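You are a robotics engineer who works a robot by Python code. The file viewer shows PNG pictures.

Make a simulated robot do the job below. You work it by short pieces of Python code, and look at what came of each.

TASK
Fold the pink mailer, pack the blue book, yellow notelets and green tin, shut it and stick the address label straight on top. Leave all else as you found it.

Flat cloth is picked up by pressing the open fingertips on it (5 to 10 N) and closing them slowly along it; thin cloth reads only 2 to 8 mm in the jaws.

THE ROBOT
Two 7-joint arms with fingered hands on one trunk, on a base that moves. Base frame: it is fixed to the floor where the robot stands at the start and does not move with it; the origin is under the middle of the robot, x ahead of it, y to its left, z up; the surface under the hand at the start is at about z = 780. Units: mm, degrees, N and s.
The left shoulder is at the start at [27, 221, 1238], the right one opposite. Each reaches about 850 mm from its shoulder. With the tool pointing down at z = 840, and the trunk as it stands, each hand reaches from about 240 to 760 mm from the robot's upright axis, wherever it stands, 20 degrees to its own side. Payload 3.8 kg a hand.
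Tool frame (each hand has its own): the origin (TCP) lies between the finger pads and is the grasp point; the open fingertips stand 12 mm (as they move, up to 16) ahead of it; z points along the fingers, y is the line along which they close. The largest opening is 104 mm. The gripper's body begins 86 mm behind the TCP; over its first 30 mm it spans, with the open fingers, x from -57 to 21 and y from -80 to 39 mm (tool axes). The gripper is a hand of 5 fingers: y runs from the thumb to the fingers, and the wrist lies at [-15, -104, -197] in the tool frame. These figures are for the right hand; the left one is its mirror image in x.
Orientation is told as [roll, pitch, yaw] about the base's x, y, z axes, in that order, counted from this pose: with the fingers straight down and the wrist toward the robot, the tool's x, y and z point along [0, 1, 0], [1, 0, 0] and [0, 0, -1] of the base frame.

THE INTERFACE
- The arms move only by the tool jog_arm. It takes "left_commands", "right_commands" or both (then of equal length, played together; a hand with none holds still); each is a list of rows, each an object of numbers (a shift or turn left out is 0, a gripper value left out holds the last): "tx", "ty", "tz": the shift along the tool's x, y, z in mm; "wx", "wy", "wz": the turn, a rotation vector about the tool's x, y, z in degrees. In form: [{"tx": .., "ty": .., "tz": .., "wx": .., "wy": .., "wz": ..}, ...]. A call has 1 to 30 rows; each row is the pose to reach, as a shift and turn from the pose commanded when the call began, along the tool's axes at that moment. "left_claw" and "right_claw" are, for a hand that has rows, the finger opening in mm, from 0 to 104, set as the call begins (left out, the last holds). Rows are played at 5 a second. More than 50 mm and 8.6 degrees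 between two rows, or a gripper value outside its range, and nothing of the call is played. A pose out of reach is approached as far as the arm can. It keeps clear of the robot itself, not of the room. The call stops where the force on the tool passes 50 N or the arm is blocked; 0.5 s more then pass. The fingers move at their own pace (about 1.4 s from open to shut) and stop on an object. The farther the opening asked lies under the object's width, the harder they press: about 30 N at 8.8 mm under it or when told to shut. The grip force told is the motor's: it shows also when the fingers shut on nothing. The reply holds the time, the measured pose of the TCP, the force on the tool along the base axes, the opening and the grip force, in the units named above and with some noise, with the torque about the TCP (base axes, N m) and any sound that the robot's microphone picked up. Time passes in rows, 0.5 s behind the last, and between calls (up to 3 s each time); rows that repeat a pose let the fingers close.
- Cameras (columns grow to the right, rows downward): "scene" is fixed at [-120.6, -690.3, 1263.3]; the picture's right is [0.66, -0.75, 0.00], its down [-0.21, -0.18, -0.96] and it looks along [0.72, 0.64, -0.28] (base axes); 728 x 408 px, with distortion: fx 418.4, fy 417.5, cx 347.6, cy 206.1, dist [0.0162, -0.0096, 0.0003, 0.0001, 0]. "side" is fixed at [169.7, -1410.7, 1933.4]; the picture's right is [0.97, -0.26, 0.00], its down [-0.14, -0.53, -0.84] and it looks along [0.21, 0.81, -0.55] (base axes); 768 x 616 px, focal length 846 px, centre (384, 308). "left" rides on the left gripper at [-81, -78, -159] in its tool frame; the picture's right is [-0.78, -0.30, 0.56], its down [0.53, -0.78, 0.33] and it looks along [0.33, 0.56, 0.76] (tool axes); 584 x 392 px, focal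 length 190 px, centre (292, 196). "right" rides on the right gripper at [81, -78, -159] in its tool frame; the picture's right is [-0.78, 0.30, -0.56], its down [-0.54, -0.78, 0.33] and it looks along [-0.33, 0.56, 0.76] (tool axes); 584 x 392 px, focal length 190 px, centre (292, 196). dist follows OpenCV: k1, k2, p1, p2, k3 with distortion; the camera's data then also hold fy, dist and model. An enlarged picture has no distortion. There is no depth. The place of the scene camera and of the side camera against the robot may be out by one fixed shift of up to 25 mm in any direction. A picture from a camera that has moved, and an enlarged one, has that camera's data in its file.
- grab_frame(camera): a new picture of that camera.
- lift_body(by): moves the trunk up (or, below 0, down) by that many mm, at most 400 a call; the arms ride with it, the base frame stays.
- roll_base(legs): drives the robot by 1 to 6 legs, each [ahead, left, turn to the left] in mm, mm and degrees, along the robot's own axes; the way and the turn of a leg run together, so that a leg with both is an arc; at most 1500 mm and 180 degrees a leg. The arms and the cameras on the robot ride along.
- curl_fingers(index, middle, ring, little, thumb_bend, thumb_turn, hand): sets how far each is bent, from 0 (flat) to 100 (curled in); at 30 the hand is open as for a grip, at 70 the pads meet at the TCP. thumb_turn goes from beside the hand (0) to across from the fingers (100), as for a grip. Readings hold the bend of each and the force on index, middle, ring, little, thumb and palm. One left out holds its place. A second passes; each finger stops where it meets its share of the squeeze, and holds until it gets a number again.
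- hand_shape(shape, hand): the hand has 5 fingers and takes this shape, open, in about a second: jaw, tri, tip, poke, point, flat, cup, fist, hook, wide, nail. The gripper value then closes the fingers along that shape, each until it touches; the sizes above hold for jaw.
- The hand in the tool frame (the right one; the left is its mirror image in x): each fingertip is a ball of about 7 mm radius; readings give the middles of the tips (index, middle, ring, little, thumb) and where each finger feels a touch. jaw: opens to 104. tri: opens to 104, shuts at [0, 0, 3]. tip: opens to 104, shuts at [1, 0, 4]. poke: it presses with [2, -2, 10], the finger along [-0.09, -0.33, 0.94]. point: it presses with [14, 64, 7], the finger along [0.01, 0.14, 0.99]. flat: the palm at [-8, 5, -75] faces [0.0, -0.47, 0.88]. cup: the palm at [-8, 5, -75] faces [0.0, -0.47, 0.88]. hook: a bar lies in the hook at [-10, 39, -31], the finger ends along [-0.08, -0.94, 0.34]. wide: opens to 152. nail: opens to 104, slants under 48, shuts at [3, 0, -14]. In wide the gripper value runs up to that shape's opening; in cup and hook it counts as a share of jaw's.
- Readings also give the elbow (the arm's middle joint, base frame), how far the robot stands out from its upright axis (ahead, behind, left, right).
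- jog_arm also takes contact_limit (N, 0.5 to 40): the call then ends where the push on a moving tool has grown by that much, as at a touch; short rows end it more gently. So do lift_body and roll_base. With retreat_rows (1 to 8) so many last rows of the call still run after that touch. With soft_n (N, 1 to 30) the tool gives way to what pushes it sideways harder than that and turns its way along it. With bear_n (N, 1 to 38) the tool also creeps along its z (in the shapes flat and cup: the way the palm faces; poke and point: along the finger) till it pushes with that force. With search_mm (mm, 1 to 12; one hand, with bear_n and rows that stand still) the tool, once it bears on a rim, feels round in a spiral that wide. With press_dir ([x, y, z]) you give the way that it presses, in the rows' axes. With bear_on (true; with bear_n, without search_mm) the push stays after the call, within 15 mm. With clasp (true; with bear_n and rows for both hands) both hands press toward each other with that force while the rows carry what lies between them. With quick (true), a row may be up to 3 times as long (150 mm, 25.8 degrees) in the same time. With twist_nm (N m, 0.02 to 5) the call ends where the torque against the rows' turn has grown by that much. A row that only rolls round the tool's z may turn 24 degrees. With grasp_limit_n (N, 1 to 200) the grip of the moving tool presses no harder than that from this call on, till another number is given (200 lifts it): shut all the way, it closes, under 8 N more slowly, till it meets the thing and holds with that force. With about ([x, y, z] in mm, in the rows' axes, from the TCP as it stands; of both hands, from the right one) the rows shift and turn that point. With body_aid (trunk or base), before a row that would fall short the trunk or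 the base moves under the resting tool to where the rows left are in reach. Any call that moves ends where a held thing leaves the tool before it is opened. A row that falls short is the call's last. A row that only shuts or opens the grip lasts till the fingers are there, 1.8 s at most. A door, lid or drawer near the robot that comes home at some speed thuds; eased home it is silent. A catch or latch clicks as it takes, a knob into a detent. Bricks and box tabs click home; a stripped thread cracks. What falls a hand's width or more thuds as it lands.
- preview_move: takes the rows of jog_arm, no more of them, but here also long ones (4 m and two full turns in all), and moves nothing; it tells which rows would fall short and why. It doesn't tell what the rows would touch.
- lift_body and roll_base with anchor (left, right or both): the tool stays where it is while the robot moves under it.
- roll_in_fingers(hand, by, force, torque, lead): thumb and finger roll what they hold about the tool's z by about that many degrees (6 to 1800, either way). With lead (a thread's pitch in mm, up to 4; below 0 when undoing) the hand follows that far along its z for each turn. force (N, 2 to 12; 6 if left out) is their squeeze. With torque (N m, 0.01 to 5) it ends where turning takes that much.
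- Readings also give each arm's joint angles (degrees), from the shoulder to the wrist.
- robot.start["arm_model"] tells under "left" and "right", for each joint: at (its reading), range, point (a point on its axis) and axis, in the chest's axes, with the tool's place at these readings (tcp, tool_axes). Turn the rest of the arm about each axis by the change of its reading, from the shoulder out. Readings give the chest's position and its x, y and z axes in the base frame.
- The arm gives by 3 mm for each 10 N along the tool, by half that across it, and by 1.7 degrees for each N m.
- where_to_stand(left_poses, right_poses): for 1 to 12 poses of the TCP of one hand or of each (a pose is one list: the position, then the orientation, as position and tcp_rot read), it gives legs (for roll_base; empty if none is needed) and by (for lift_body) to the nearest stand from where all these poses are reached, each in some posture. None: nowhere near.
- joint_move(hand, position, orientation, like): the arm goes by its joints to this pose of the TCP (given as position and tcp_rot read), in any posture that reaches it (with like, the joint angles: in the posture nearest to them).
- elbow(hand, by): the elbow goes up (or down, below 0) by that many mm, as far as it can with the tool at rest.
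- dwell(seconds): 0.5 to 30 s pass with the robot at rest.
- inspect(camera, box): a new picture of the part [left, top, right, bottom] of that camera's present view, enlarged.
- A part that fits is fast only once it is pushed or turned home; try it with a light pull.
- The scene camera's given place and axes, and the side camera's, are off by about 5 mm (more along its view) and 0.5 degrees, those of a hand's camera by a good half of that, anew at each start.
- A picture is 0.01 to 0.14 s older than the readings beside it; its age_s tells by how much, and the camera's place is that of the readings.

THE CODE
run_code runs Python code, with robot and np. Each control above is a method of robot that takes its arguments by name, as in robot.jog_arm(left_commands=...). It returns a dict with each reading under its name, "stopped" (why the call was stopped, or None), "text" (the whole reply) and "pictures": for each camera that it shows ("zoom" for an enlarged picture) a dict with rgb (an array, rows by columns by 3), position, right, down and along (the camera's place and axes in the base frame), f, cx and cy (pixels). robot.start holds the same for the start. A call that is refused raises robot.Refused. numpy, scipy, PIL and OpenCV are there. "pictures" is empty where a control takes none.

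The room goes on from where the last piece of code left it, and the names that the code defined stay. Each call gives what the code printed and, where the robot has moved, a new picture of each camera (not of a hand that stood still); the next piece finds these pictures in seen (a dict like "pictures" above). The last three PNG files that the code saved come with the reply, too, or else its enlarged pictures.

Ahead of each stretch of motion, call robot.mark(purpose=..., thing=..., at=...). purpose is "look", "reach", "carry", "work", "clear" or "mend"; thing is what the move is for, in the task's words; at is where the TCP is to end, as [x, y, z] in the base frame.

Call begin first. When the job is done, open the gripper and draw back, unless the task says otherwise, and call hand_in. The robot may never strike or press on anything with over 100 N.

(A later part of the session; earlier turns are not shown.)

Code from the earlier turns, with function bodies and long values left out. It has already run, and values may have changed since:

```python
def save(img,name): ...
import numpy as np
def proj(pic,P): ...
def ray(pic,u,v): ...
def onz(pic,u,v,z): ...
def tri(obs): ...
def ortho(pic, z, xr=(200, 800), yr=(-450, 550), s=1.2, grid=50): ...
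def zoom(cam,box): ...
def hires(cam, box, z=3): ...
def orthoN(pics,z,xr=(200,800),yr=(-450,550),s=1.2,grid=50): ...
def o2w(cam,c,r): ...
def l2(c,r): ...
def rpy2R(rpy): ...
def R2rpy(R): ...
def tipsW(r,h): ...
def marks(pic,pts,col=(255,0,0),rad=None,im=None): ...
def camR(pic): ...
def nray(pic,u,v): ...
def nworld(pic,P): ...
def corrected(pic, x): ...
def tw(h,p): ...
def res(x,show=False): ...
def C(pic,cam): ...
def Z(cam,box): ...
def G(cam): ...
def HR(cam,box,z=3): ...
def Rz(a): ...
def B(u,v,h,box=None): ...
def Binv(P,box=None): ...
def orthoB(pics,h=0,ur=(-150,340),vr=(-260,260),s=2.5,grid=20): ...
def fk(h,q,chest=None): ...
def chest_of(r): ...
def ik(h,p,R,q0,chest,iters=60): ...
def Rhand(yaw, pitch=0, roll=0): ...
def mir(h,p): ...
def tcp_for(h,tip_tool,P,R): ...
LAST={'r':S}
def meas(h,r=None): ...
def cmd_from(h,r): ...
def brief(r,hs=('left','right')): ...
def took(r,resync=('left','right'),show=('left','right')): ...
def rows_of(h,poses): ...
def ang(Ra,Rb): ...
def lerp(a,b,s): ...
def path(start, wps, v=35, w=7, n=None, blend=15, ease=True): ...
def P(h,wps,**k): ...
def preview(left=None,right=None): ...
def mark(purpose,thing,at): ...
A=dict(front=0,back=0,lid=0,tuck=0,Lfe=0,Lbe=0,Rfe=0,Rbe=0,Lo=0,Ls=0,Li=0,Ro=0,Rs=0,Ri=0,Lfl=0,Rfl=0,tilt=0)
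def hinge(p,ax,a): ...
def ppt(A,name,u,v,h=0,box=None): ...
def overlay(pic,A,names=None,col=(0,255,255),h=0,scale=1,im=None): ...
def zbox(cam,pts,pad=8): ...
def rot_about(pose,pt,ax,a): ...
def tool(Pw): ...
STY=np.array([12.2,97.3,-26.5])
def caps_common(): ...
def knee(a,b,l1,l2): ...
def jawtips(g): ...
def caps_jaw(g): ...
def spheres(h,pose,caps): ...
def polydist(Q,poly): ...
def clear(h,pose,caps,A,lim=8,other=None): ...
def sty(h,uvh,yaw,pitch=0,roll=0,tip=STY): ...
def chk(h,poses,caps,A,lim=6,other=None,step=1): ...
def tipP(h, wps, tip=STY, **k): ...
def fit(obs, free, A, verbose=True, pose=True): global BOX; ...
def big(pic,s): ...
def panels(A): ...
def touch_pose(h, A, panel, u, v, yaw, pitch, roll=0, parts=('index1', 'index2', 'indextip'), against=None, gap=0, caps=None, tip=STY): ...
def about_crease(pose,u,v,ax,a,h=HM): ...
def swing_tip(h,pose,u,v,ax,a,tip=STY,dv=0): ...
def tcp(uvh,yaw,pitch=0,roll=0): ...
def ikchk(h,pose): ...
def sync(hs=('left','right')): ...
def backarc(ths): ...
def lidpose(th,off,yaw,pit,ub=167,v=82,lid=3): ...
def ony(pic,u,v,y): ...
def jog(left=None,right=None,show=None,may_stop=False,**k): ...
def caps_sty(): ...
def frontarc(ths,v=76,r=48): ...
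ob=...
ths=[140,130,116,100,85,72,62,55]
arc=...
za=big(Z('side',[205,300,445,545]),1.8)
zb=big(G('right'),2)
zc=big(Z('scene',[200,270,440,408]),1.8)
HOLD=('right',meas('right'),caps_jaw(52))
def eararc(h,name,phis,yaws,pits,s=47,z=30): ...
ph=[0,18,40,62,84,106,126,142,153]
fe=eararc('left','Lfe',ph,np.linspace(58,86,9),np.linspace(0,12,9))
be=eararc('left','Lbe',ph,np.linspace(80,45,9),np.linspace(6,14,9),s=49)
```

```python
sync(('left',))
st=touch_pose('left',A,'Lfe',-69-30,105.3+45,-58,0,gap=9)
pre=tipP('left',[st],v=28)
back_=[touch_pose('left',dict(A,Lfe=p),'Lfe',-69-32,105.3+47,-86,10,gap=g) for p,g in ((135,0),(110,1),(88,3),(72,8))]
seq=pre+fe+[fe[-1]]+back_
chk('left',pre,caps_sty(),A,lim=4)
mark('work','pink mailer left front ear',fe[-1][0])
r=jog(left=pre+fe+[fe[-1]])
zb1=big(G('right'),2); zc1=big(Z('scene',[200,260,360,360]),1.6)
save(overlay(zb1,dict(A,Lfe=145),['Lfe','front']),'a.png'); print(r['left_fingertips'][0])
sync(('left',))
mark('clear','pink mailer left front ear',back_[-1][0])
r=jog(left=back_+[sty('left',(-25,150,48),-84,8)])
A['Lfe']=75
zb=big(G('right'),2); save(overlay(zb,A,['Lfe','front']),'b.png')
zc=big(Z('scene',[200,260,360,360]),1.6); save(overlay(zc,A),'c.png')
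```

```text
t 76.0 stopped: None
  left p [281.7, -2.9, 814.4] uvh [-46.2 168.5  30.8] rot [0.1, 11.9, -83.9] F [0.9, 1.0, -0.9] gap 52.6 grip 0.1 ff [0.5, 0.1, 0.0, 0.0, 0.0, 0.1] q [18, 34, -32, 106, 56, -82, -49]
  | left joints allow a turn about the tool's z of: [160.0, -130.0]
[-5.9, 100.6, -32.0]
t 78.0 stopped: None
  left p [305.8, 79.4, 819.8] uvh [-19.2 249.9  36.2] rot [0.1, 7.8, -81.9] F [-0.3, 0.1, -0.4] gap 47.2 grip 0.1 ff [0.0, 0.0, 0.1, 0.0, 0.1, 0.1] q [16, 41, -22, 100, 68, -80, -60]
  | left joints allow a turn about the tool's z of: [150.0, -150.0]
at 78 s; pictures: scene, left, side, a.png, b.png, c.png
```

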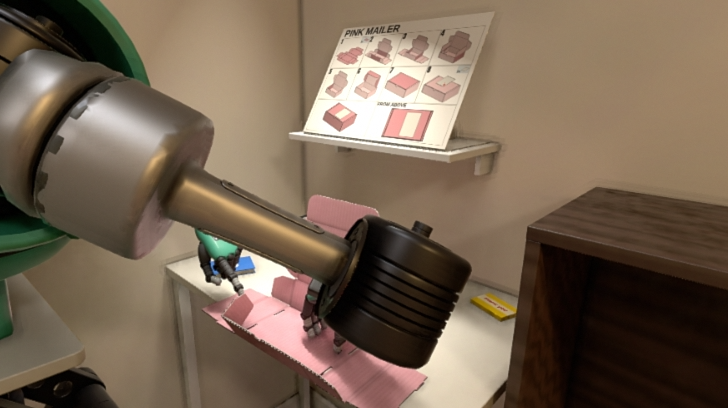

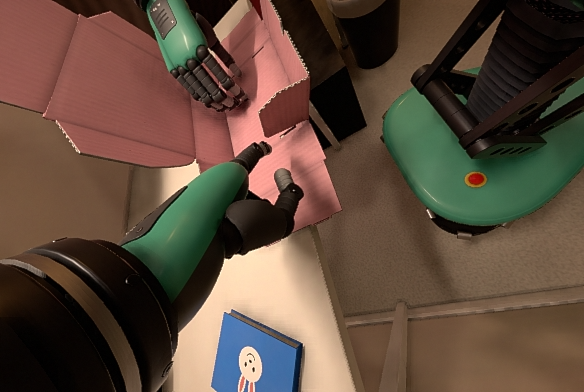

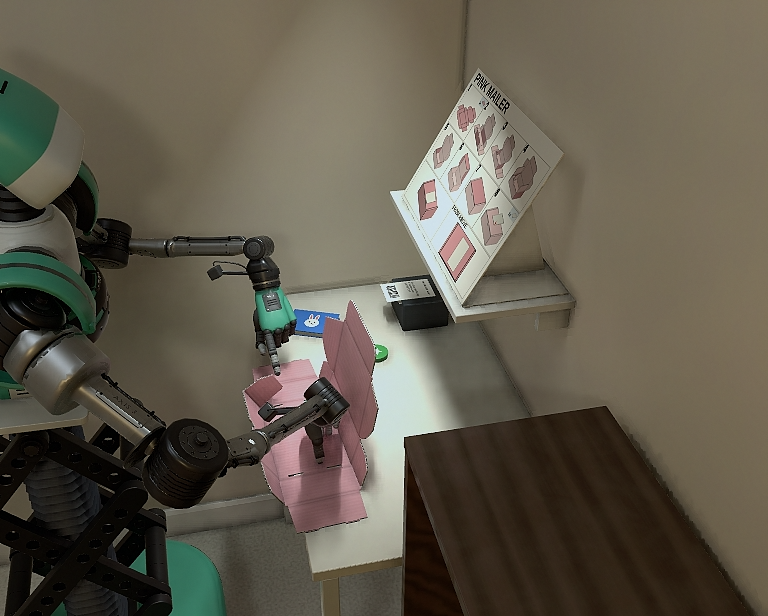

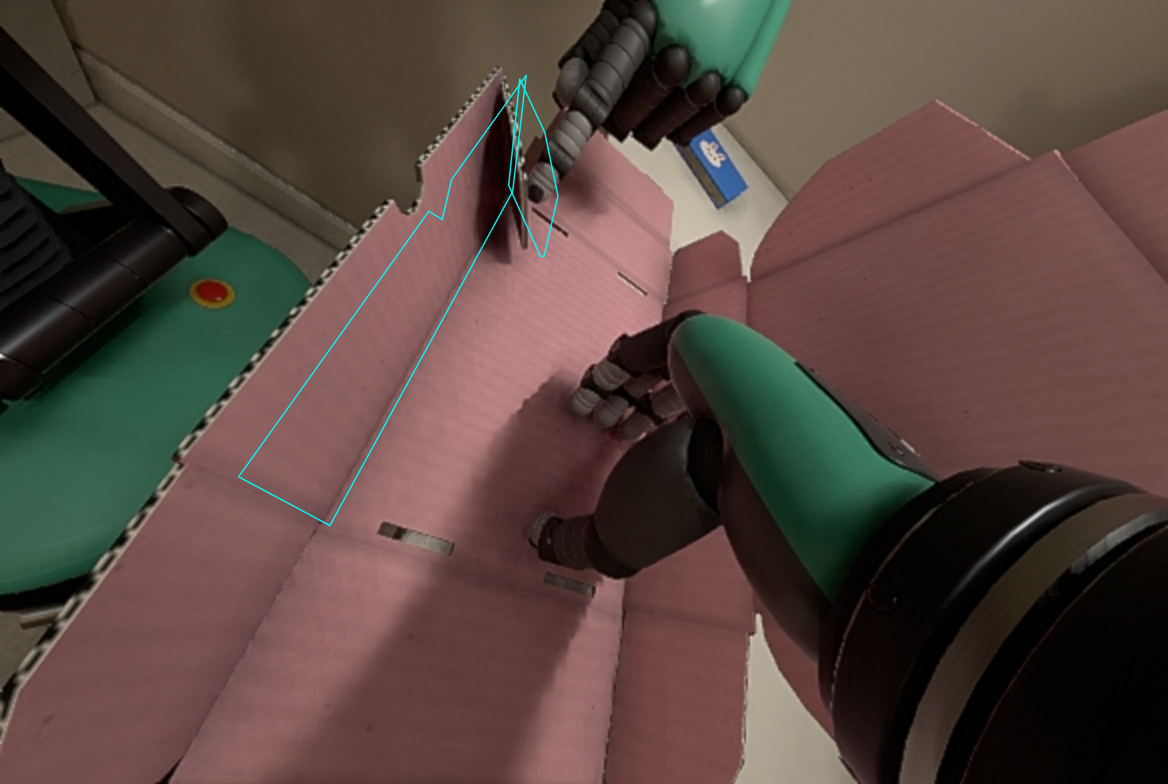

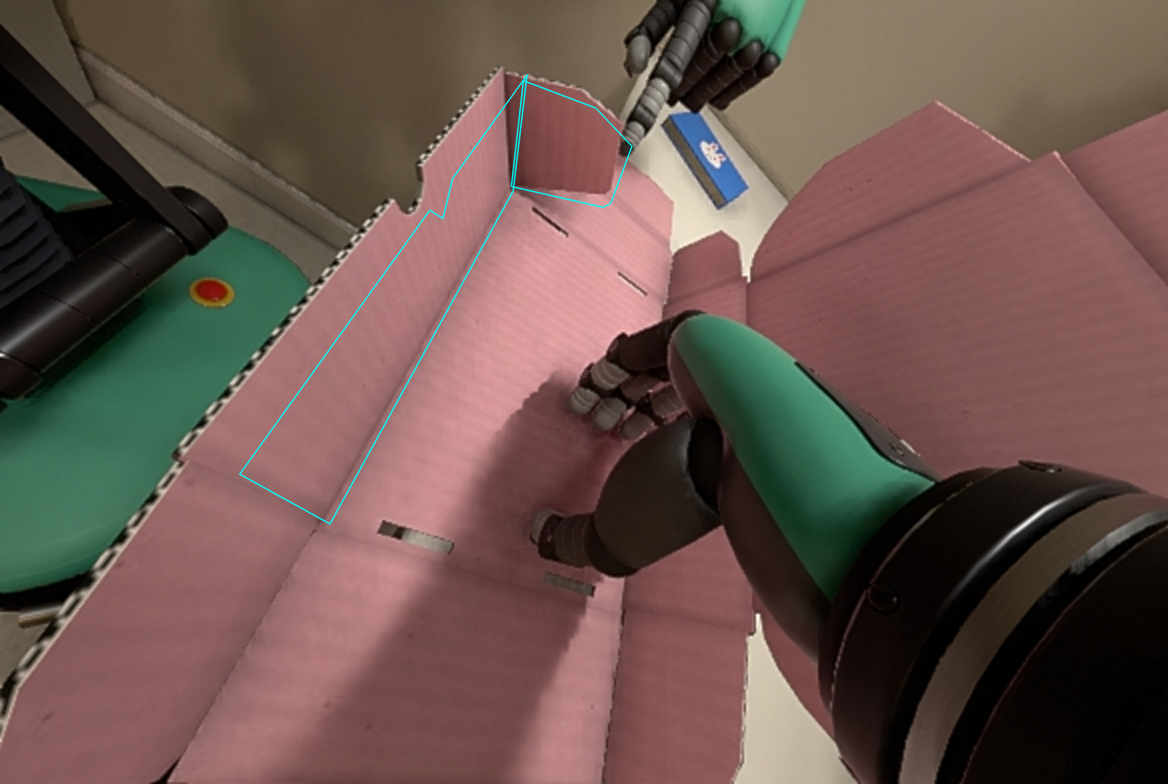

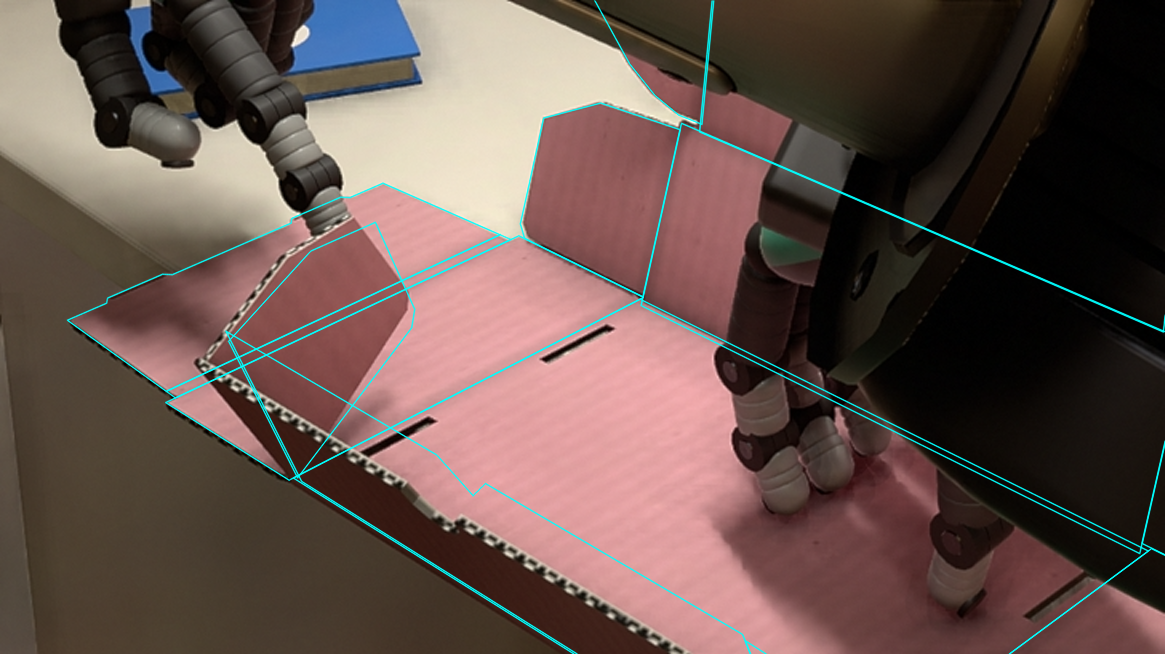

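```python
A.update(front=61,Lfe=77)
ph=[0,18,40,62,84,106,124,138,146]
be=eararc('left','Lbe',ph,np.linspace(80,60,9),np.linspace(8,22,9),s=51,z=19)
for i,(a,p) in enumerate(zip(be,ph)): print(p,Binv(a[0]+a[1]@mir('left',STY)).round(0),ikchk('left',a)[1:],{k[0]+'|'+k[1]:v for k,v in clear('left',a,caps_sty(),dict(A,Lbe=p),lim=8,other=HOLD).items()})
sync(('left',))
st=touch_pose('left',A,'Lbe',69+19,105.3+51,-80,8,gap=7)
pre=tipP('left',[sty('left',(40,190,45),-82,8),sty('left',(96,186,28),-80,8),st],v=30,blend=14)
chk('left',pre,caps_sty(),A,lim=5)
back_=[touch_pose('left',dict(A,Lbe=p),'Lbe',69+22,105.3+50,-60,20,gap=g) for p,g in ((130,0),(106,1),(84,3),(68,8))]+[sty('left',(25,160,55),-58,14)]
chk('left',back_[2:],caps_sty(),dict(A,Lbe=72),lim=4)
pv=preview(left=pre+be+back_)
```

```text
0 [ 89. 156.  12.] (0.0, 0.0) {'index2|Lbe': -0.1, 'indextip|Lbe': 6.5, 'index1|Lbe': 7.7, 'indextip|table': 7.7}
18 [ 70. 157.  18.] (0.0, 0.0) {'index2|Lbe': -0.3, 'indextip|Lbe': 2.0}
40 [ 50. 150.  25.] (0.0, 0.0) {'indextip|Lbe': -0.0, 'index2|Lbe': 1.2}
62 [ 36. 137.  30.] (0.0, 0.0) {'indextip|Lbe': 0.0, 'index2|Lbe': 3.9}
84 [ 28. 119.  33.] (0.0, 0.0) {'indextip|Lbe': 0.0, 'index2|Lbe': 5.9}
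106 [27. 99. 33.] (0.0, 0.0) {'indextip|Lbe': 0.0, 'index2|Lbe': 7.2}
124 [31. 84. 32.] (0.0, 0.0) {'indextip|Lbe': 0.0, 'index2|Lbe': 7.6}
138 [37. 73. 30.] (0.0, 0.0) {'indextip|Lbe': 0.0, 'palm|Lfl': 5.6, 'index2|Lbe': 7.4, 'thumb|Lfe': 8.0}
146 [42. 68. 28.] (0.0, 0.0) {'indextip|Lbe': -0.0, 'palm|Lfl': 1.7, 'fist|Lfl': 3.4, 'index2|Lbe': 7.2}
0 {'indextip|Lbe': -7.0, 'index2|Lbe': -4.4}
preview: every row is in reach
left fingertips at the last pose, as now bent (base frame): [[352.0, -7.0, 837.0], [319.0, 81.0, 894.0], [330.0, 91.0, 900.0], [341.0, 97.0, 904.0], [311.0, 32.0, 862.0]]
at 78 s; pictures: scene, side
```

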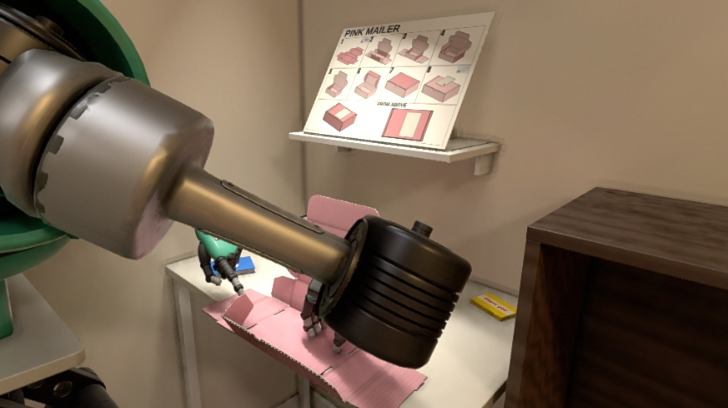

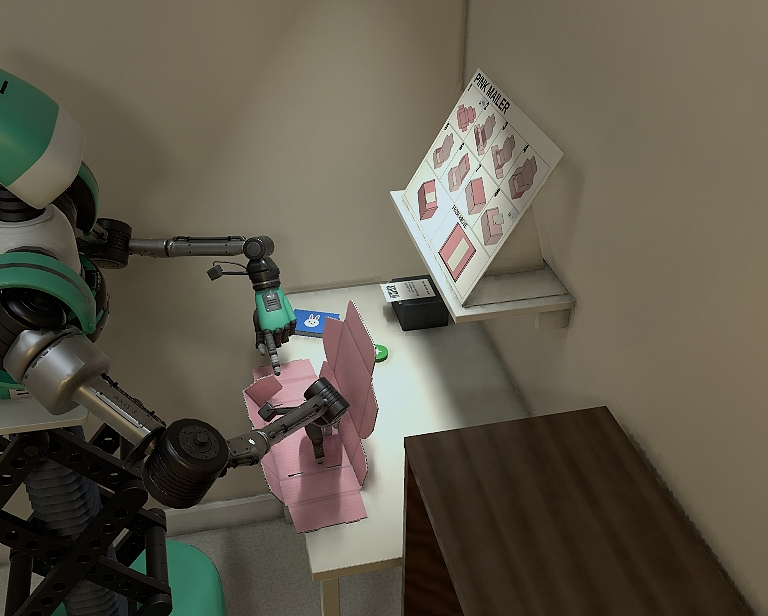

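```python
ph=[0,18,40,62,84,106,124,137,144]
be=eararc('left','Lbe',ph,np.linspace(80,56,9),np.linspace(8,23,9),s=51,z=20)
print({k[0]+'|'+k[1]:v for k,v in clear('left',be[-1],caps_sty(),dict(A,Lbe=144),lim=8,other=HOLD).items()})
back_=[touch_pose('left',dict(A,Lbe=p),'Lbe',69+22,105.3+50,-57,21,gap=g) for p,g in ((130,0),(106,1),(84,3),(68,8))]+[sty('left',(25,162,58),-54,14)]
mark('reach','pink mailer left back ear',pre[-1][0])
r=jog(left=pre); sync(('left',))
mark('work','pink mailer left back ear',be[-1][0])
r=jog(left=be+[be[-1]]+back_,show=('left','right'))
A['Lbe']=72
zb=big(G('right'),2); save(overlay(zb,A),'b.png')
zc=big(Z('scene',[200,250,360,360]),1.6); save(overlay(zc,A),'c.png')
za=big(Z('side',[225,290,405,450]),1.6); save(overlay(za,A),'a.png')
```

```text
{'indextip|Lbe': 0.0, 'palm|Lfl': 6.9, 'index2|Lbe': 7.3}
t 80.5 stopped: None
  left p [414.6, 90.7, 780.2] uvh [ 90.  257.3  -3.4] rot [0.1, 7.9, -77.8] F [-0.2, -0.3, 0.4] gap 47.2 grip 0.0 ff [0.1, 0.0, 0.0, 0.0, 0.0, 0.0] q [36, 28, -28, 65, 64, -77, -72]
  | left joints allow a turn about the tool's z of: [40.0, -200.0]
t 84.2 stopped: None
  left p [298.6, 79.7, 838.6] uvh [-26.3 250.5  55. ] rot [-0.2, 13.7, -51.8] F [0.1, 0.0, -0.1] gap 47.5 grip 0.0 ff [0.0, 0.0, 0.0, 0.0, 0.0, 0.0] q [10, 41, -19, 111, 52, -79, -24]
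  right p [350.7, -219.6, 795.6] uvh [ 15.1 -50.5  12. ] rot [-0.4, -0.5, 85.9] F [0.3, 2.1, 24.7] gap 50.7 grip 0.1 ff [12.6, 8.4, 0.0, 0.0, 3.9, 0.0] q [56, 42, -79, 86, 94, -48, -56]
  | left joints allow a turn about the tool's z of: [170.0, -140.0]
at 84 s; pictures: scene, left, side, b.png, c.png, a.png
```

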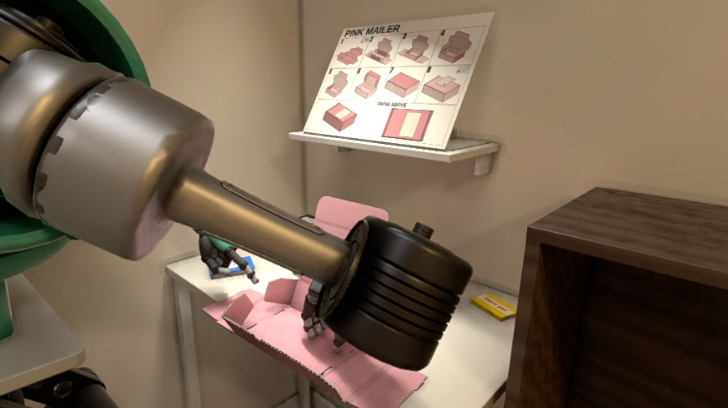

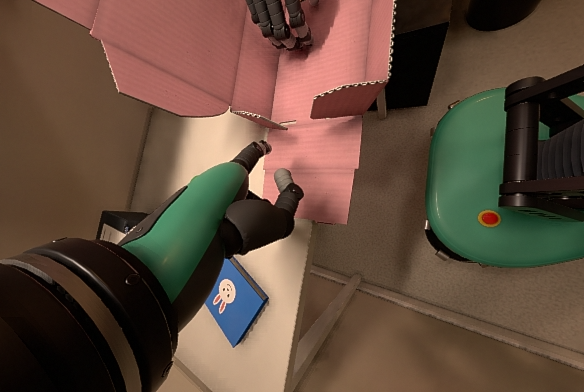

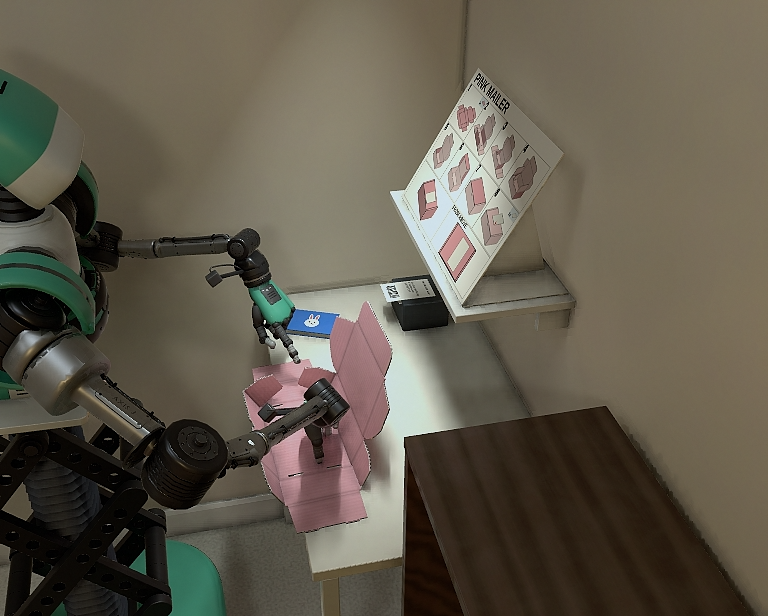

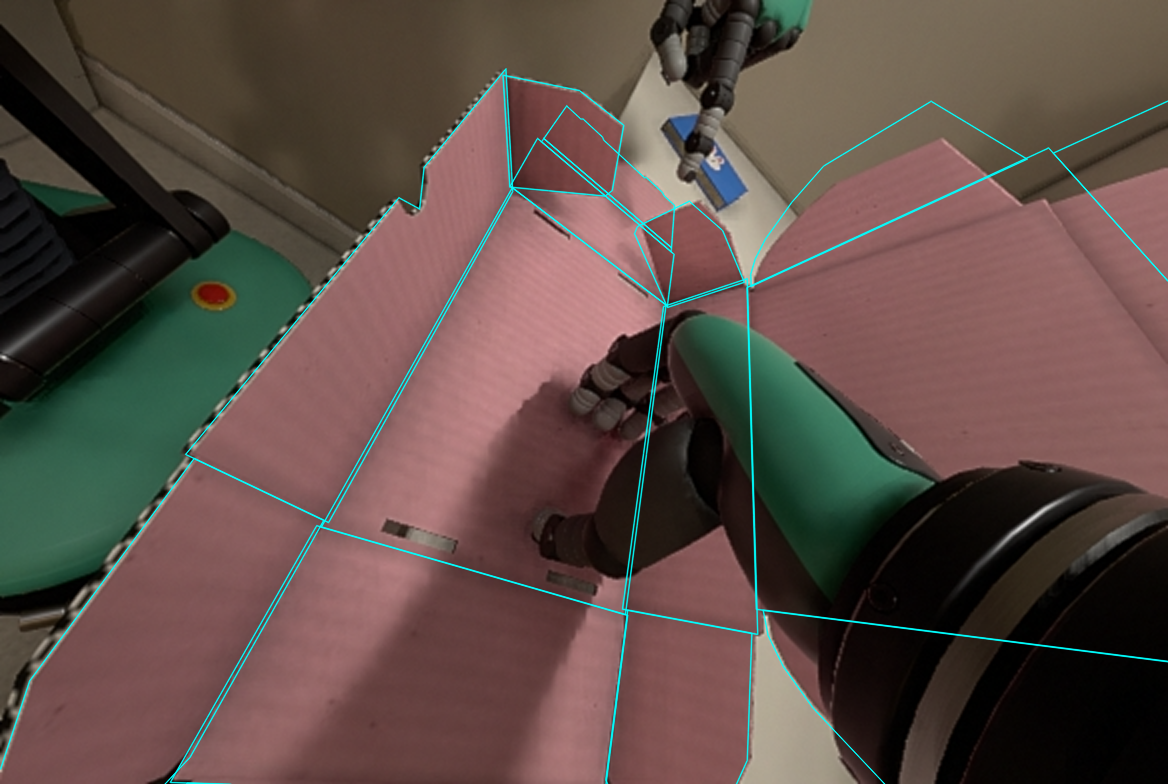

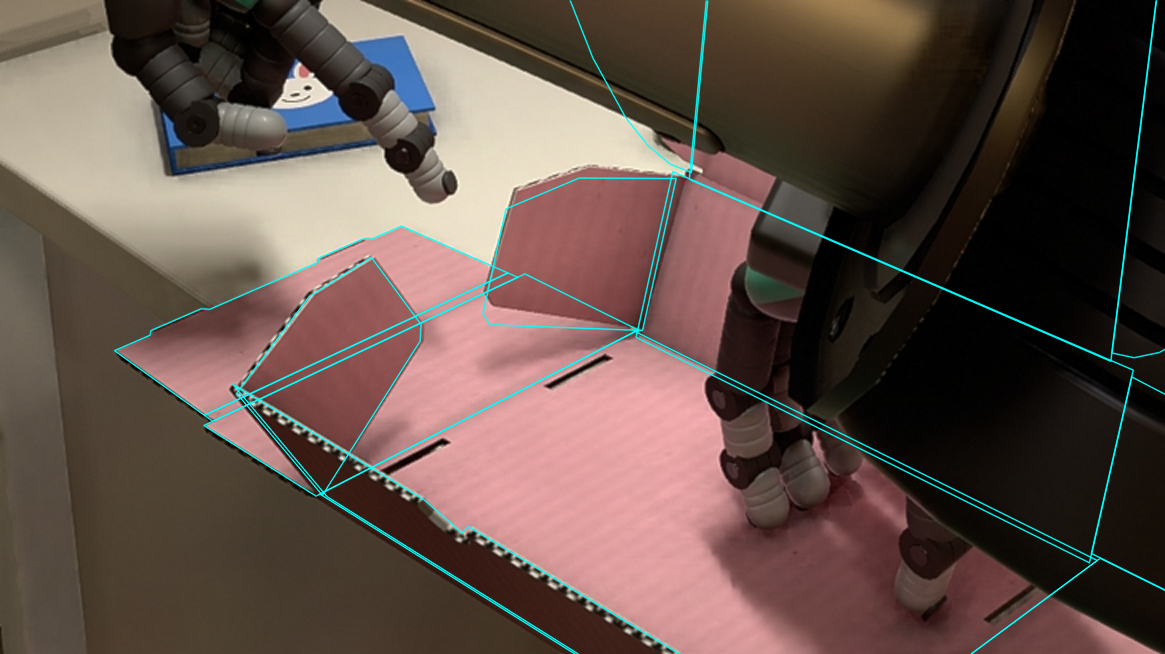

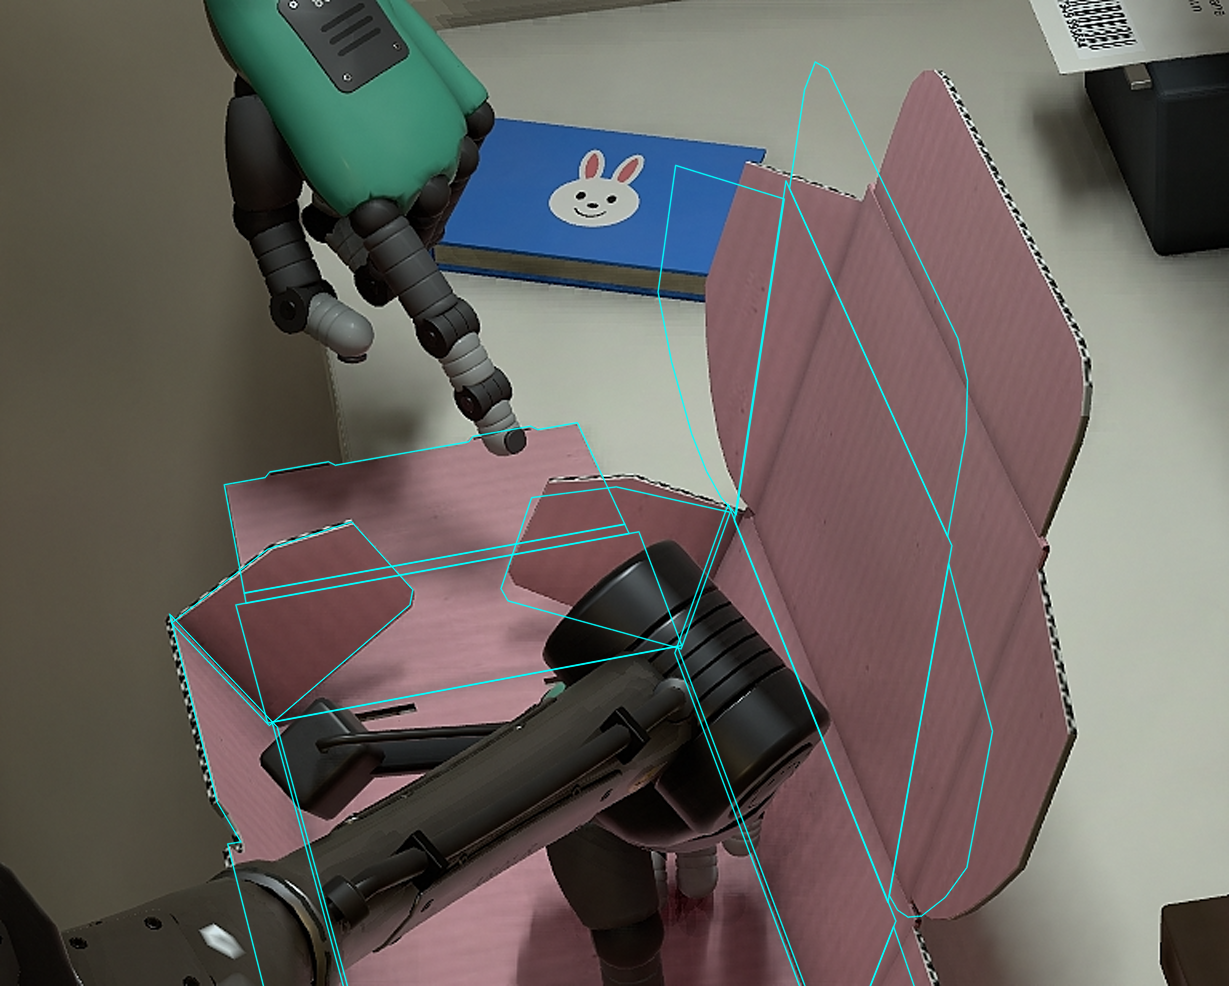

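```python
A.update(back=64,lid=7)
ob=[(za,224,485,'Li',-63.5,238.8,0),(za,577,424,'Li',63.5,238.8,0),(za,353,522,'Lfe',-114,170,0),(za,550,481,'Lbe',114,169.5,0),(za,746,163,'Lfl',241,150.5,0),(za,1040,545,'lid',266,-96.5,0),(za,174,620,'front',-132.3,105.3,0),
(zc,115,351,'Li',-63.5,238.8,0),(zc,401,227,'Li',63.5,238.8,0),(zc,373,258,'Lfe',-114,170,0),(zc,514,190,'Lbe',114,169.5,0),(zc,238,390,'front',-132.3,105.3,0),(zc,492,305,'Lbe',72,166,0),
(zb,942,141,'Lfl',241,150.5,0),(zb,1043,201,'lid',266,96.5,0),(zb,188,455,'front',-132.3,-105.3,0)]
fit(ob,['back','lid','front','Lfe','Lbe'],A)
JT=jawtips(75)[0]
FP=('index1','index2','indextip','middle1','middle2','middletip','ring1','ring2','ringtip','little1','little2','littletip')
def jawtouch(h,Ai,u,s,yaw,pitch,gap=0,g=75):
    sg=1 if h=='left' else -1; n='Li' if h=='left' else 'Ri'
    return touch_pose(h,Ai,n,u,sg*(177+s),-sg*yaw,pitch,parts=FP,gap=gap,caps=caps_jaw(g),tip=jawtips(g)[0])
ths=[0,5,12,20,29,38,47,56,64,72,79,85,90]
lift=[];LA=[]
for i,th in enumerate(ths):
    s=i/(len(ths)-1); Ai=dict(A,Lo=th,Ls=3*min(1,s*4),Li=3*min(1,s*4),Lfe=max(A['Lfe'],th-2),Lbe=max(A['Lbe'],th-2)); LA.append(Ai)
    lift.append(jawtouch('left',Ai,-44+28*s,34+10*s,22+68*s**1.15,-56+56*s**1.0))
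    print(th,Binv(lift[-1][0]+lift[-1][1]@mir('left',JT)).round(0),round(ang(lift[-1][1],lift[max(0,i-1)][1]),1),ikchk('left',lift[-1]),{k[0]+'|'+k[1]:v for k,v in clear('left',lift[-1],caps_jaw(75),Ai,lim=6,other=HOLD).items()})
```

```text
c [ 334.3 -170.6] yaw 2.17 {'back': np.float64(65.6), 'lid': np.float64(6.1), 'front': np.float64(61.1), 'Lfe': np.float64(76.8), 'Lbe': np.float64(68.1)} err [0.4 0.2 0.3 0.5 0.6 1.3 1.7 0.2 0.4 0.1 0.5 1.8 0.6 1.1 0.4 1.1]
0 [-44. 211. -45.] 0.0 ([-8.0, 39.0, -48.0, 75.0, 46.0, 55.0, -13.0], 0.0, 0.0) {'middle1|Li': -1.1, 'middle2|Li': -0.1, 'ringtip|table': 4.6}
5 [-42. 216. -33.] 6.1 ([-8.0, 47.0, -49.0, 83.0, 50.0, 48.0, -14.0], 0.0, 0.0) {'ringtip|table': -3.5, 'middle1|Li': -0.4, 'middletip|table': 0.5, 'middle2|Li': 0.6, 'ring2|table': 2.4, 'littletip|table': 2.6, 'index1|Li': 4.6, 'index2|Li': 5.6, 'middle2|table': 5.9}
12 [-39. 220. -13.] 6.7 ([-24.0, -2.0, 19.0, 92.0, 110.0, -51.0, -117.0], 0.0, 0.0) {'ringtip|table': -7.0, 'littletip|table': -3.1, 'middletip|table': -3.0, 'ring2|table': -2.9, 'index1|Li': -0.2, 'index2|Li': 0.8, 'middle1|Li': 1.0, 'middle2|table': 1.5, 'middle2|Li': 2.0, 'little2|table': 5.2, 'indextip|table': 5.3}
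20 [-37. 221.   8.] 6.9 ([-26.0, 5.0, 15.0, 99.0, 104.0, -48.0, -105.0], 0.0, 0.0) {'index1|Li': -0.3, 'index2|Li': 0.7, 'middletip|table': 3.5, 'middle1|Li': 5.8}
29 [-35. 214.  31.] 7.1 ([-27.0, 15.0, 12.0, 106.0, 99.0, -45.0, -91.0], 0.0, 0.0) {'index2|Li': -0.3, 'index1|Li': -0.2}
38 [-32. 205.  52.] 7.3 ([-26.0, 24.0, 8.0, 110.0, 94.0, -44.0, -79.0], 0.0, 0.0) {'index2|Li': -0.2, 'index1|Li': 2.0}
47 [-30. 193.  70.] 7.4 ([-22.0, 33.0, 5.0, 114.0, 89.0, -46.0, -68.0], 0.0, 0.0) {'index2|Li': -0.3, 'index1|Li': 5.4}
56 [-28. 178.  85.] 7.6 ([-16.0, 39.0, 0.0, 115.0, 86.0, -50.0, -60.0], 0.0, 0.0) {'index2|Li': -0.3, 'middle2|Li': 5.5}
64 [-25. 163.  95.] 7.7 ([-8.0, 43.0, -5.0, 115.0, 83.0, -55.0, -55.0], 0.0, 0.0) {'index2|Li': -0.3, 'middle2|Li': 3.6, 'indextip|Li': 4.0}
72 [-23. 147. 103.] 7.7 ([3.0, 46.0, -13.0, 113.0, 82.0, -61.0, -51.0], 0.0, 0.0) {'index2|Li': -0.4, 'middle2|Li': 1.8, 'indextip|Li': 2.0}
79 [-21. 133. 108.] 7.8 ([14.0, 46.0, -22.0, 111.0, 81.0, -66.0, -50.0], 0.0, 0.0) {'index2|Li': -0.2, 'middle2|Li': 0.1, 'indextip|Li': 1.0, 'middletip|Li': 4.7, 'ring2|Li': 5.7}
85 [-18. 123. 111.] 7.9 ([25.0, 46.0, -31.0, 108.0, 82.0, -71.0, -50.0], 0.0, 0.0) {'middle2|Li': -0.3, 'index2|Li': 1.3, 'indextip|Li': 2.0, 'ring2|Li': 3.5, 'middletip|Li': 3.9, 'ringtip|Li': 5.1}
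90 [-16. 115. 113.] 8.0 ([35.0, 46.0, -41.0, 104.0, 83.0, -75.0, -51.0], 0.0, 0.0) {'middle2|Li': -0.0, 'ring2|Li': 1.9, 'ringtip|Li': 3.4, 'index2|Li': 3.5, 'middletip|Li': 4.0, 'indextip|Li': 4.0}
at 84 s; pictures: none, as the robot has not moved
```

```python
import inspect as _i
pS=Z('side',[205,300,445,545]); pR=G('right'); pL=G('left')
save(overlay(pS,A),'s.png'); save(overlay(pR,A,scale=2),'r.png'); save(overlay(pL,A,scale=2),'l.png')
```

```text
at 84 s; pictures: s.png, r.png, l.png
```

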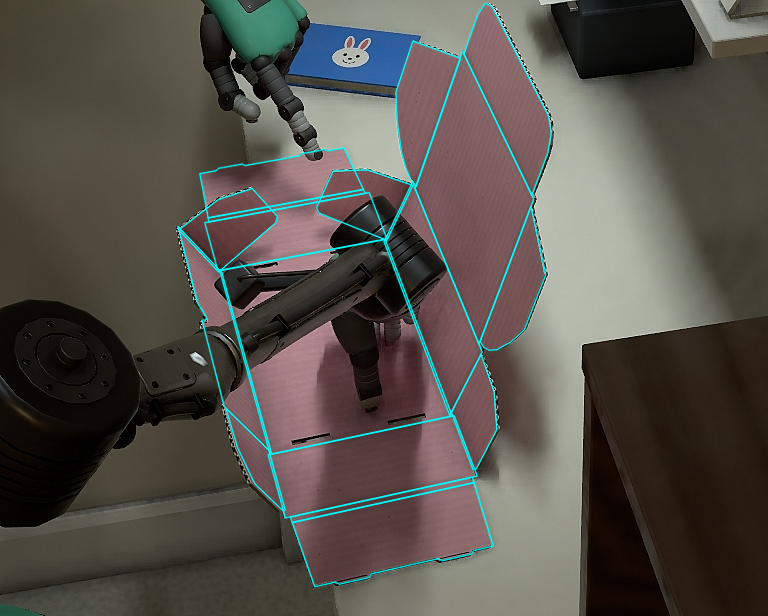

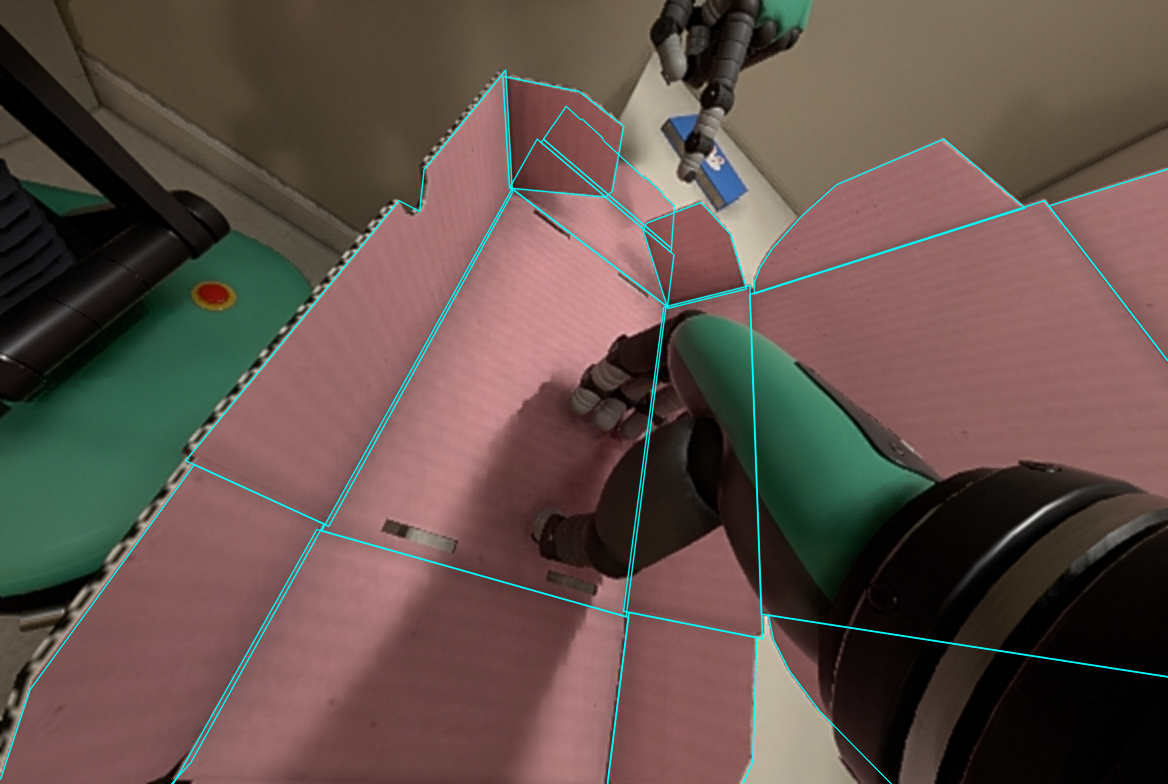

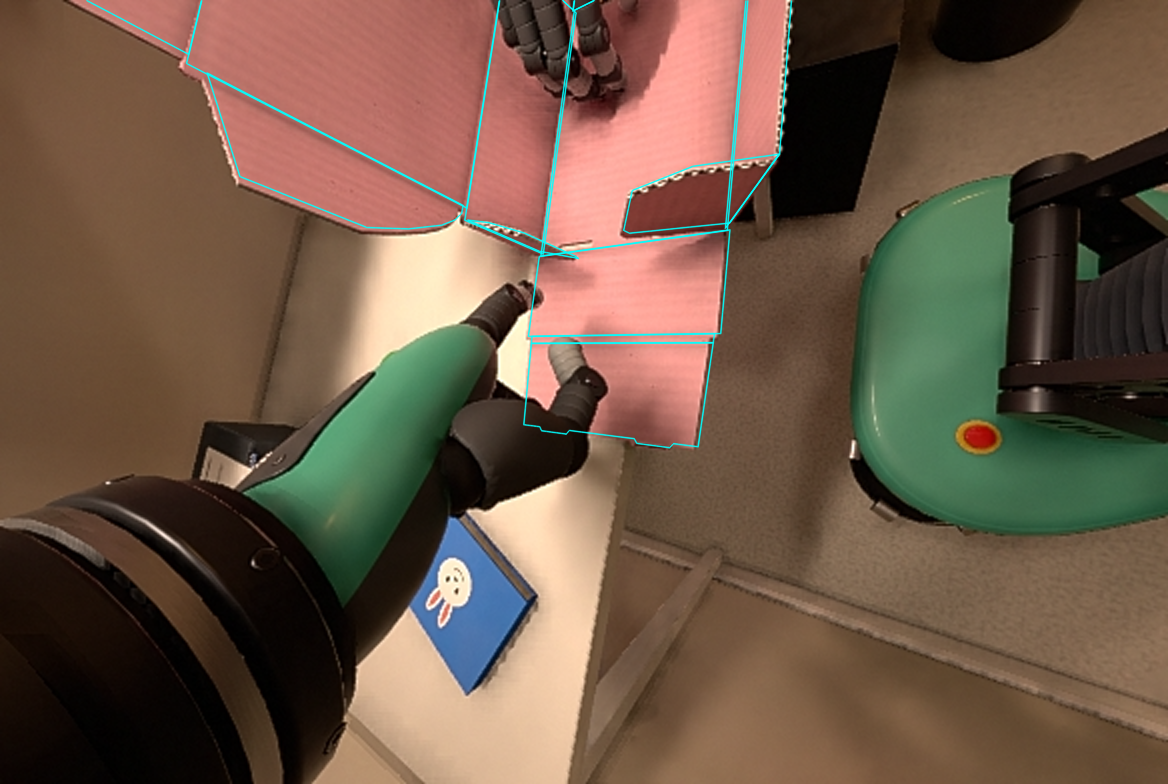

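```python
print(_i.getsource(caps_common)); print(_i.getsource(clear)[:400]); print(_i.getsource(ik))
print(ths)
for ps in lift: print(Binv(ps[0]).round(0), R2rpy(ps[1]).round(0) if 'R2rpy' in globals() else '', Binv(ps[0]+ps[1]@mir('left',jawtips(75)[0])).round(0))
print(LAST['r']['text'])
print(robot.start['arm_model']['left'])
```

```text
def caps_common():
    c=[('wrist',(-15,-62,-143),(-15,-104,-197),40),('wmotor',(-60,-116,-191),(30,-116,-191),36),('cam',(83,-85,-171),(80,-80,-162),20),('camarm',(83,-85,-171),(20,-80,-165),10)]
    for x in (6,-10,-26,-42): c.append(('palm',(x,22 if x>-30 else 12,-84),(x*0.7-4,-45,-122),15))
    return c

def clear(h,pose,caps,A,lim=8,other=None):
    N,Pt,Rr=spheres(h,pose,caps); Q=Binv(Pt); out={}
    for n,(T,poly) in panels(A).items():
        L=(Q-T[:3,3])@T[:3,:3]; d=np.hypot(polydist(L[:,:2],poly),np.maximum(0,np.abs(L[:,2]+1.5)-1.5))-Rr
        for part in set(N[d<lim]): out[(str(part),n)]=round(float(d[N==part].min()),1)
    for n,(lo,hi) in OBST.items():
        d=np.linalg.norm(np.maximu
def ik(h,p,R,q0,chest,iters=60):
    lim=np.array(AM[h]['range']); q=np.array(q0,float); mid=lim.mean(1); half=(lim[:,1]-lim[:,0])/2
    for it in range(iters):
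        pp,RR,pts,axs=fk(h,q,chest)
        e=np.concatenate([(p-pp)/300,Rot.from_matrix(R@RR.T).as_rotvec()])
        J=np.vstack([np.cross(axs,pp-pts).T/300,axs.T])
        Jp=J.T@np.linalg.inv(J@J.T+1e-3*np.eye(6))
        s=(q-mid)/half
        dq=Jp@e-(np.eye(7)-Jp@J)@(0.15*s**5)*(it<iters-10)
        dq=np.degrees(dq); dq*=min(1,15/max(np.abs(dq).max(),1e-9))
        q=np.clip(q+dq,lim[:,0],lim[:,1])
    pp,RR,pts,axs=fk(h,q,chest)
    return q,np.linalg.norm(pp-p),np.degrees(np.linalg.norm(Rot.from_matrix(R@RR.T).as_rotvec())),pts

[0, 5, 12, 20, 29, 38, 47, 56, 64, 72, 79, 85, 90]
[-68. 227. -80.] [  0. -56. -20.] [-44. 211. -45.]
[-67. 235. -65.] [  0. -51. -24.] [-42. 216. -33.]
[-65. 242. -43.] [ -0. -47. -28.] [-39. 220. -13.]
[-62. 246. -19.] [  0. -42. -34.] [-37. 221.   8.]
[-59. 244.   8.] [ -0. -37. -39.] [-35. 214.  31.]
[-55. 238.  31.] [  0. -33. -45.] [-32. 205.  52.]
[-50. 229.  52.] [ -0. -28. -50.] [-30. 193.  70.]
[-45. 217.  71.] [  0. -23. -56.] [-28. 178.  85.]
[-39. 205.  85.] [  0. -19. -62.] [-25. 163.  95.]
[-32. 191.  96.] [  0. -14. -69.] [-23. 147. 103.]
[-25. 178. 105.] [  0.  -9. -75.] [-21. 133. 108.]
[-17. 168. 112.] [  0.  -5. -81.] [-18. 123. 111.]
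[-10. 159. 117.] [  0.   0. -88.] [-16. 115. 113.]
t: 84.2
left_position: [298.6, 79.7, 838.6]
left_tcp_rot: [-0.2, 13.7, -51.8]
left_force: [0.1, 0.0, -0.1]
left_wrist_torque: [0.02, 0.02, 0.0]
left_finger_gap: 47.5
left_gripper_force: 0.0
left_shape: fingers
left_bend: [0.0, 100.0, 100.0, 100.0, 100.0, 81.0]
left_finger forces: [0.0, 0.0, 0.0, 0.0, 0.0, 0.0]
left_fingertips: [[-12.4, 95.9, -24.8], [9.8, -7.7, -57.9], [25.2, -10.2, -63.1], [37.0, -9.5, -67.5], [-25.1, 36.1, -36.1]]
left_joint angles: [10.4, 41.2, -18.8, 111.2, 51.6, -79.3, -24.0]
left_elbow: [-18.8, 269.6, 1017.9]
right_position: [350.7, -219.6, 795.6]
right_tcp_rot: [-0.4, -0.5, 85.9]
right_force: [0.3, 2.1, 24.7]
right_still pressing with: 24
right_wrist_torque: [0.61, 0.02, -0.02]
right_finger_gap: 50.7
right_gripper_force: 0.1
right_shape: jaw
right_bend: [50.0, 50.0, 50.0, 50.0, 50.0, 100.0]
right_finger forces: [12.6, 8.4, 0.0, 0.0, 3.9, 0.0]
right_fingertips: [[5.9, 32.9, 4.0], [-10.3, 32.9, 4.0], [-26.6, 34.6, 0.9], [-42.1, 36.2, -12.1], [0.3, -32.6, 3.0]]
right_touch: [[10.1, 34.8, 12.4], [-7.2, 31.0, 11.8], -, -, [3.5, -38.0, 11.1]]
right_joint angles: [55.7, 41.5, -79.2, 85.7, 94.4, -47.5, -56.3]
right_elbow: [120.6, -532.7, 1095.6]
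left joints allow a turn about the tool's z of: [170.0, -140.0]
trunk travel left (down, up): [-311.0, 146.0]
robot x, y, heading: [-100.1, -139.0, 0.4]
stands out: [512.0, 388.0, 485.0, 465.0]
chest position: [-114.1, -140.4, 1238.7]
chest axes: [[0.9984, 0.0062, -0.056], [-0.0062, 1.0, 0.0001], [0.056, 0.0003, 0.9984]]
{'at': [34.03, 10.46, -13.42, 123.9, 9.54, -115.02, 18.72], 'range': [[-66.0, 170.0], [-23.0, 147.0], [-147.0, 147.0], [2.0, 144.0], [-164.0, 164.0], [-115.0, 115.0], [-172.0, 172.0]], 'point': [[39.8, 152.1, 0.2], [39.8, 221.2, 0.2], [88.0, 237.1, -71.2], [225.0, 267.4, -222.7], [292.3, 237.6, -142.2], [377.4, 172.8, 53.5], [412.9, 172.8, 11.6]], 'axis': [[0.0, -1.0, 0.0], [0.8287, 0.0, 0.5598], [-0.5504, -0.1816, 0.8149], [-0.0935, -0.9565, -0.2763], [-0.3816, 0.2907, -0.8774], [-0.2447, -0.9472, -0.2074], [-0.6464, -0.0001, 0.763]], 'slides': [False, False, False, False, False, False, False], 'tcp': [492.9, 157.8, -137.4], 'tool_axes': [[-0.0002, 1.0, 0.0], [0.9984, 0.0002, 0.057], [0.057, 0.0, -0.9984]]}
at 84 s; pictures: none, as the robot has not moved
```

```python
sync()
ths=[0,5,12,20,29,38,47,56,64,72,79,85,90]
yw=[6,9,14,21,29,37,46,55,63,71,78,85,90]
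pt=[-64,-62,-58,-52,-45,-38,-31,-25,-19,-13,-8,-4,0]
us=[-50,-49,-47,-44,-41,-37,-33,-29,-26,-23,-20,-18,-16]
ss=[36,37,38,40,42,43,44,45,45,45,45,45,45]
LA=[dict(A,Lo=t) for t in ths]
lift=[jawtouch('left',a,u,s,y,p) for a,u,s,y,p in zip(LA,us,ss,yw,pt)]
for ps in lift: print(Binv(ps[0]).round(0), R2rpy(ps[1]).round(0), Binv(ps[0]+ps[1]@mir('left',jawtips(75)[0])).round(0), ikchk('left',ps))
HOLD=('right',meas('right'),caps_jaw(52))
chk('left',lift,caps_jaw(75),LA,lim=8,other=HOLD)
```

```text
[-72. 221. -66.] [ -0. -64.  -4.] [-50. 213. -28.] ([-18.0, 20.0, -28.0, 72.0, 35.0, 61.0, -18.0], 0.0, 0.0)
[-72. 226. -57.] [ -0. -62.  -7.] [-49. 216. -20.] ([-19.0, 25.0, -30.0, 77.0, 38.0, 57.0, -19.0], 0.0, 0.0)
[-72. 231. -44.] [  0. -58. -12.] [-47. 219.  -8.] ([-20.0, 35.0, -34.0, 86.0, 45.0, 51.0, -20.0], 0.0, 0.0)
[-70. 236. -22.] [  0. -52. -19.] [-44. 220.  10.] ([-18.0, 48.0, -39.0, 96.0, 56.0, 44.0, -23.0], 0.0, 0.0)
[-68. 241.  -1.] [ -0. -45. -27.] [-41. 219.  27.] ([-16.0, 61.0, -41.0, 104.0, 61.0, 35.0, -22.0], 0.0, 0.0)
[-63. 237.  26.] [ -0. -38. -35.] [-37. 210.  50.] ([-31.0, 15.0, 10.0, 112.0, 98.0, -38.0, -88.0], 0.0, 0.0)
[-57. 232.  49.] [ -0. -31. -44.] [-33. 199.  68.] ([-28.0, 29.0, 7.0, 116.0, 90.0, -40.0, -71.0], 0.0, 0.0)
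[-48. 223.  69.] [  0. -25. -53.] [-29. 185.  85.] ([-20.0, 37.0, 3.0, 116.0, 85.0, -47.0, -61.0], 0.0, 0.0)
[-40. 212.  85.] [  0. -19. -61.] [-26. 171.  95.] ([-10.0, 43.0, -3.0, 116.0, 83.0, -55.0, -55.0], 0.0, 0.0)
[-32. 198.  98.] [  0. -13. -69.] [-23. 155. 104.] ([3.0, 47.0, -13.0, 113.0, 82.0, -62.0, -51.0], 0.0, 0.0)
[-23. 185. 107.] [ -0.  -8. -76.] [-20. 140. 109.] ([15.0, 48.0, -23.0, 110.0, 82.0, -67.0, -50.0], 0.0, 0.0)
[-16. 175. 113.] [ -0.  -4. -83.] [-18. 130. 112.] ([26.0, 47.0, -32.0, 107.0, 84.0, -72.0, -52.0], 0.0, 0.0)
[-10. 166. 117.] [  0.   0. -88.] [-16. 121. 113.] ([35.0, 46.0, -40.0, 104.0, 84.0, -75.0, -52.0], 0.0, 0.0)
0 {'middle2|Li': -0.2, 'index2|Li': 5.4, 'ring2|Li': 6.1}
1 {'middle2|Li': -0.1, 'index2|Li': 5.5, 'middle1|Li': 5.7}
2 {'middle2|Li': -0.0, 'middle1|Li': 1.7, 'index2|Li': 4.8, 'index1|Li': 7.8}
3 {'index2|Li': -0.4, 'index1|Li': 1.1, 'middle2|Li': 4.5, 'middle1|Li': 5.8}
4 {'index1|Li': -0.1, 'index2|Li': 0.3}
5 {'index2|Li': -0.3, 'index1|Li': 5.3}
6 {'index2|Li': -0.0, 'index1|Li': 7.9}
7 {'index2|Li': -0.1, 'middle2|Li': 7.4, 'indextip|Li': 7.5}
8 {'index2|Li': -0.0, 'middle2|Li': 5.3, 'indextip|Li': 6.0}
9 {'index2|Li': -0.4, 'middle2|Li': 2.1, 'indextip|Li': 4.0}
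10 {'index2|Li': -0.4, 'middle2|Li': -0.2, 'indextip|Li': 3.0, 'ring2|Li': 5.1, 'middletip|Li': 6.5}
11 {'middle2|Li': -0.2, 'index2|Li': 1.8, 'ring2|Li': 3.2, 'indextip|Li': 4.5, 'middletip|Li': 6.0, 'ringtip|Li': 6.3}
12 {'middle2|Li': -0.4, 'ring2|Li': 1.6, 'index2|Li': 3.2, 'ringtip|Li': 4.5, 'middletip|Li': 5.5, 'indextip|Li': 5.5}
at 84 s; pictures: scene, side
```

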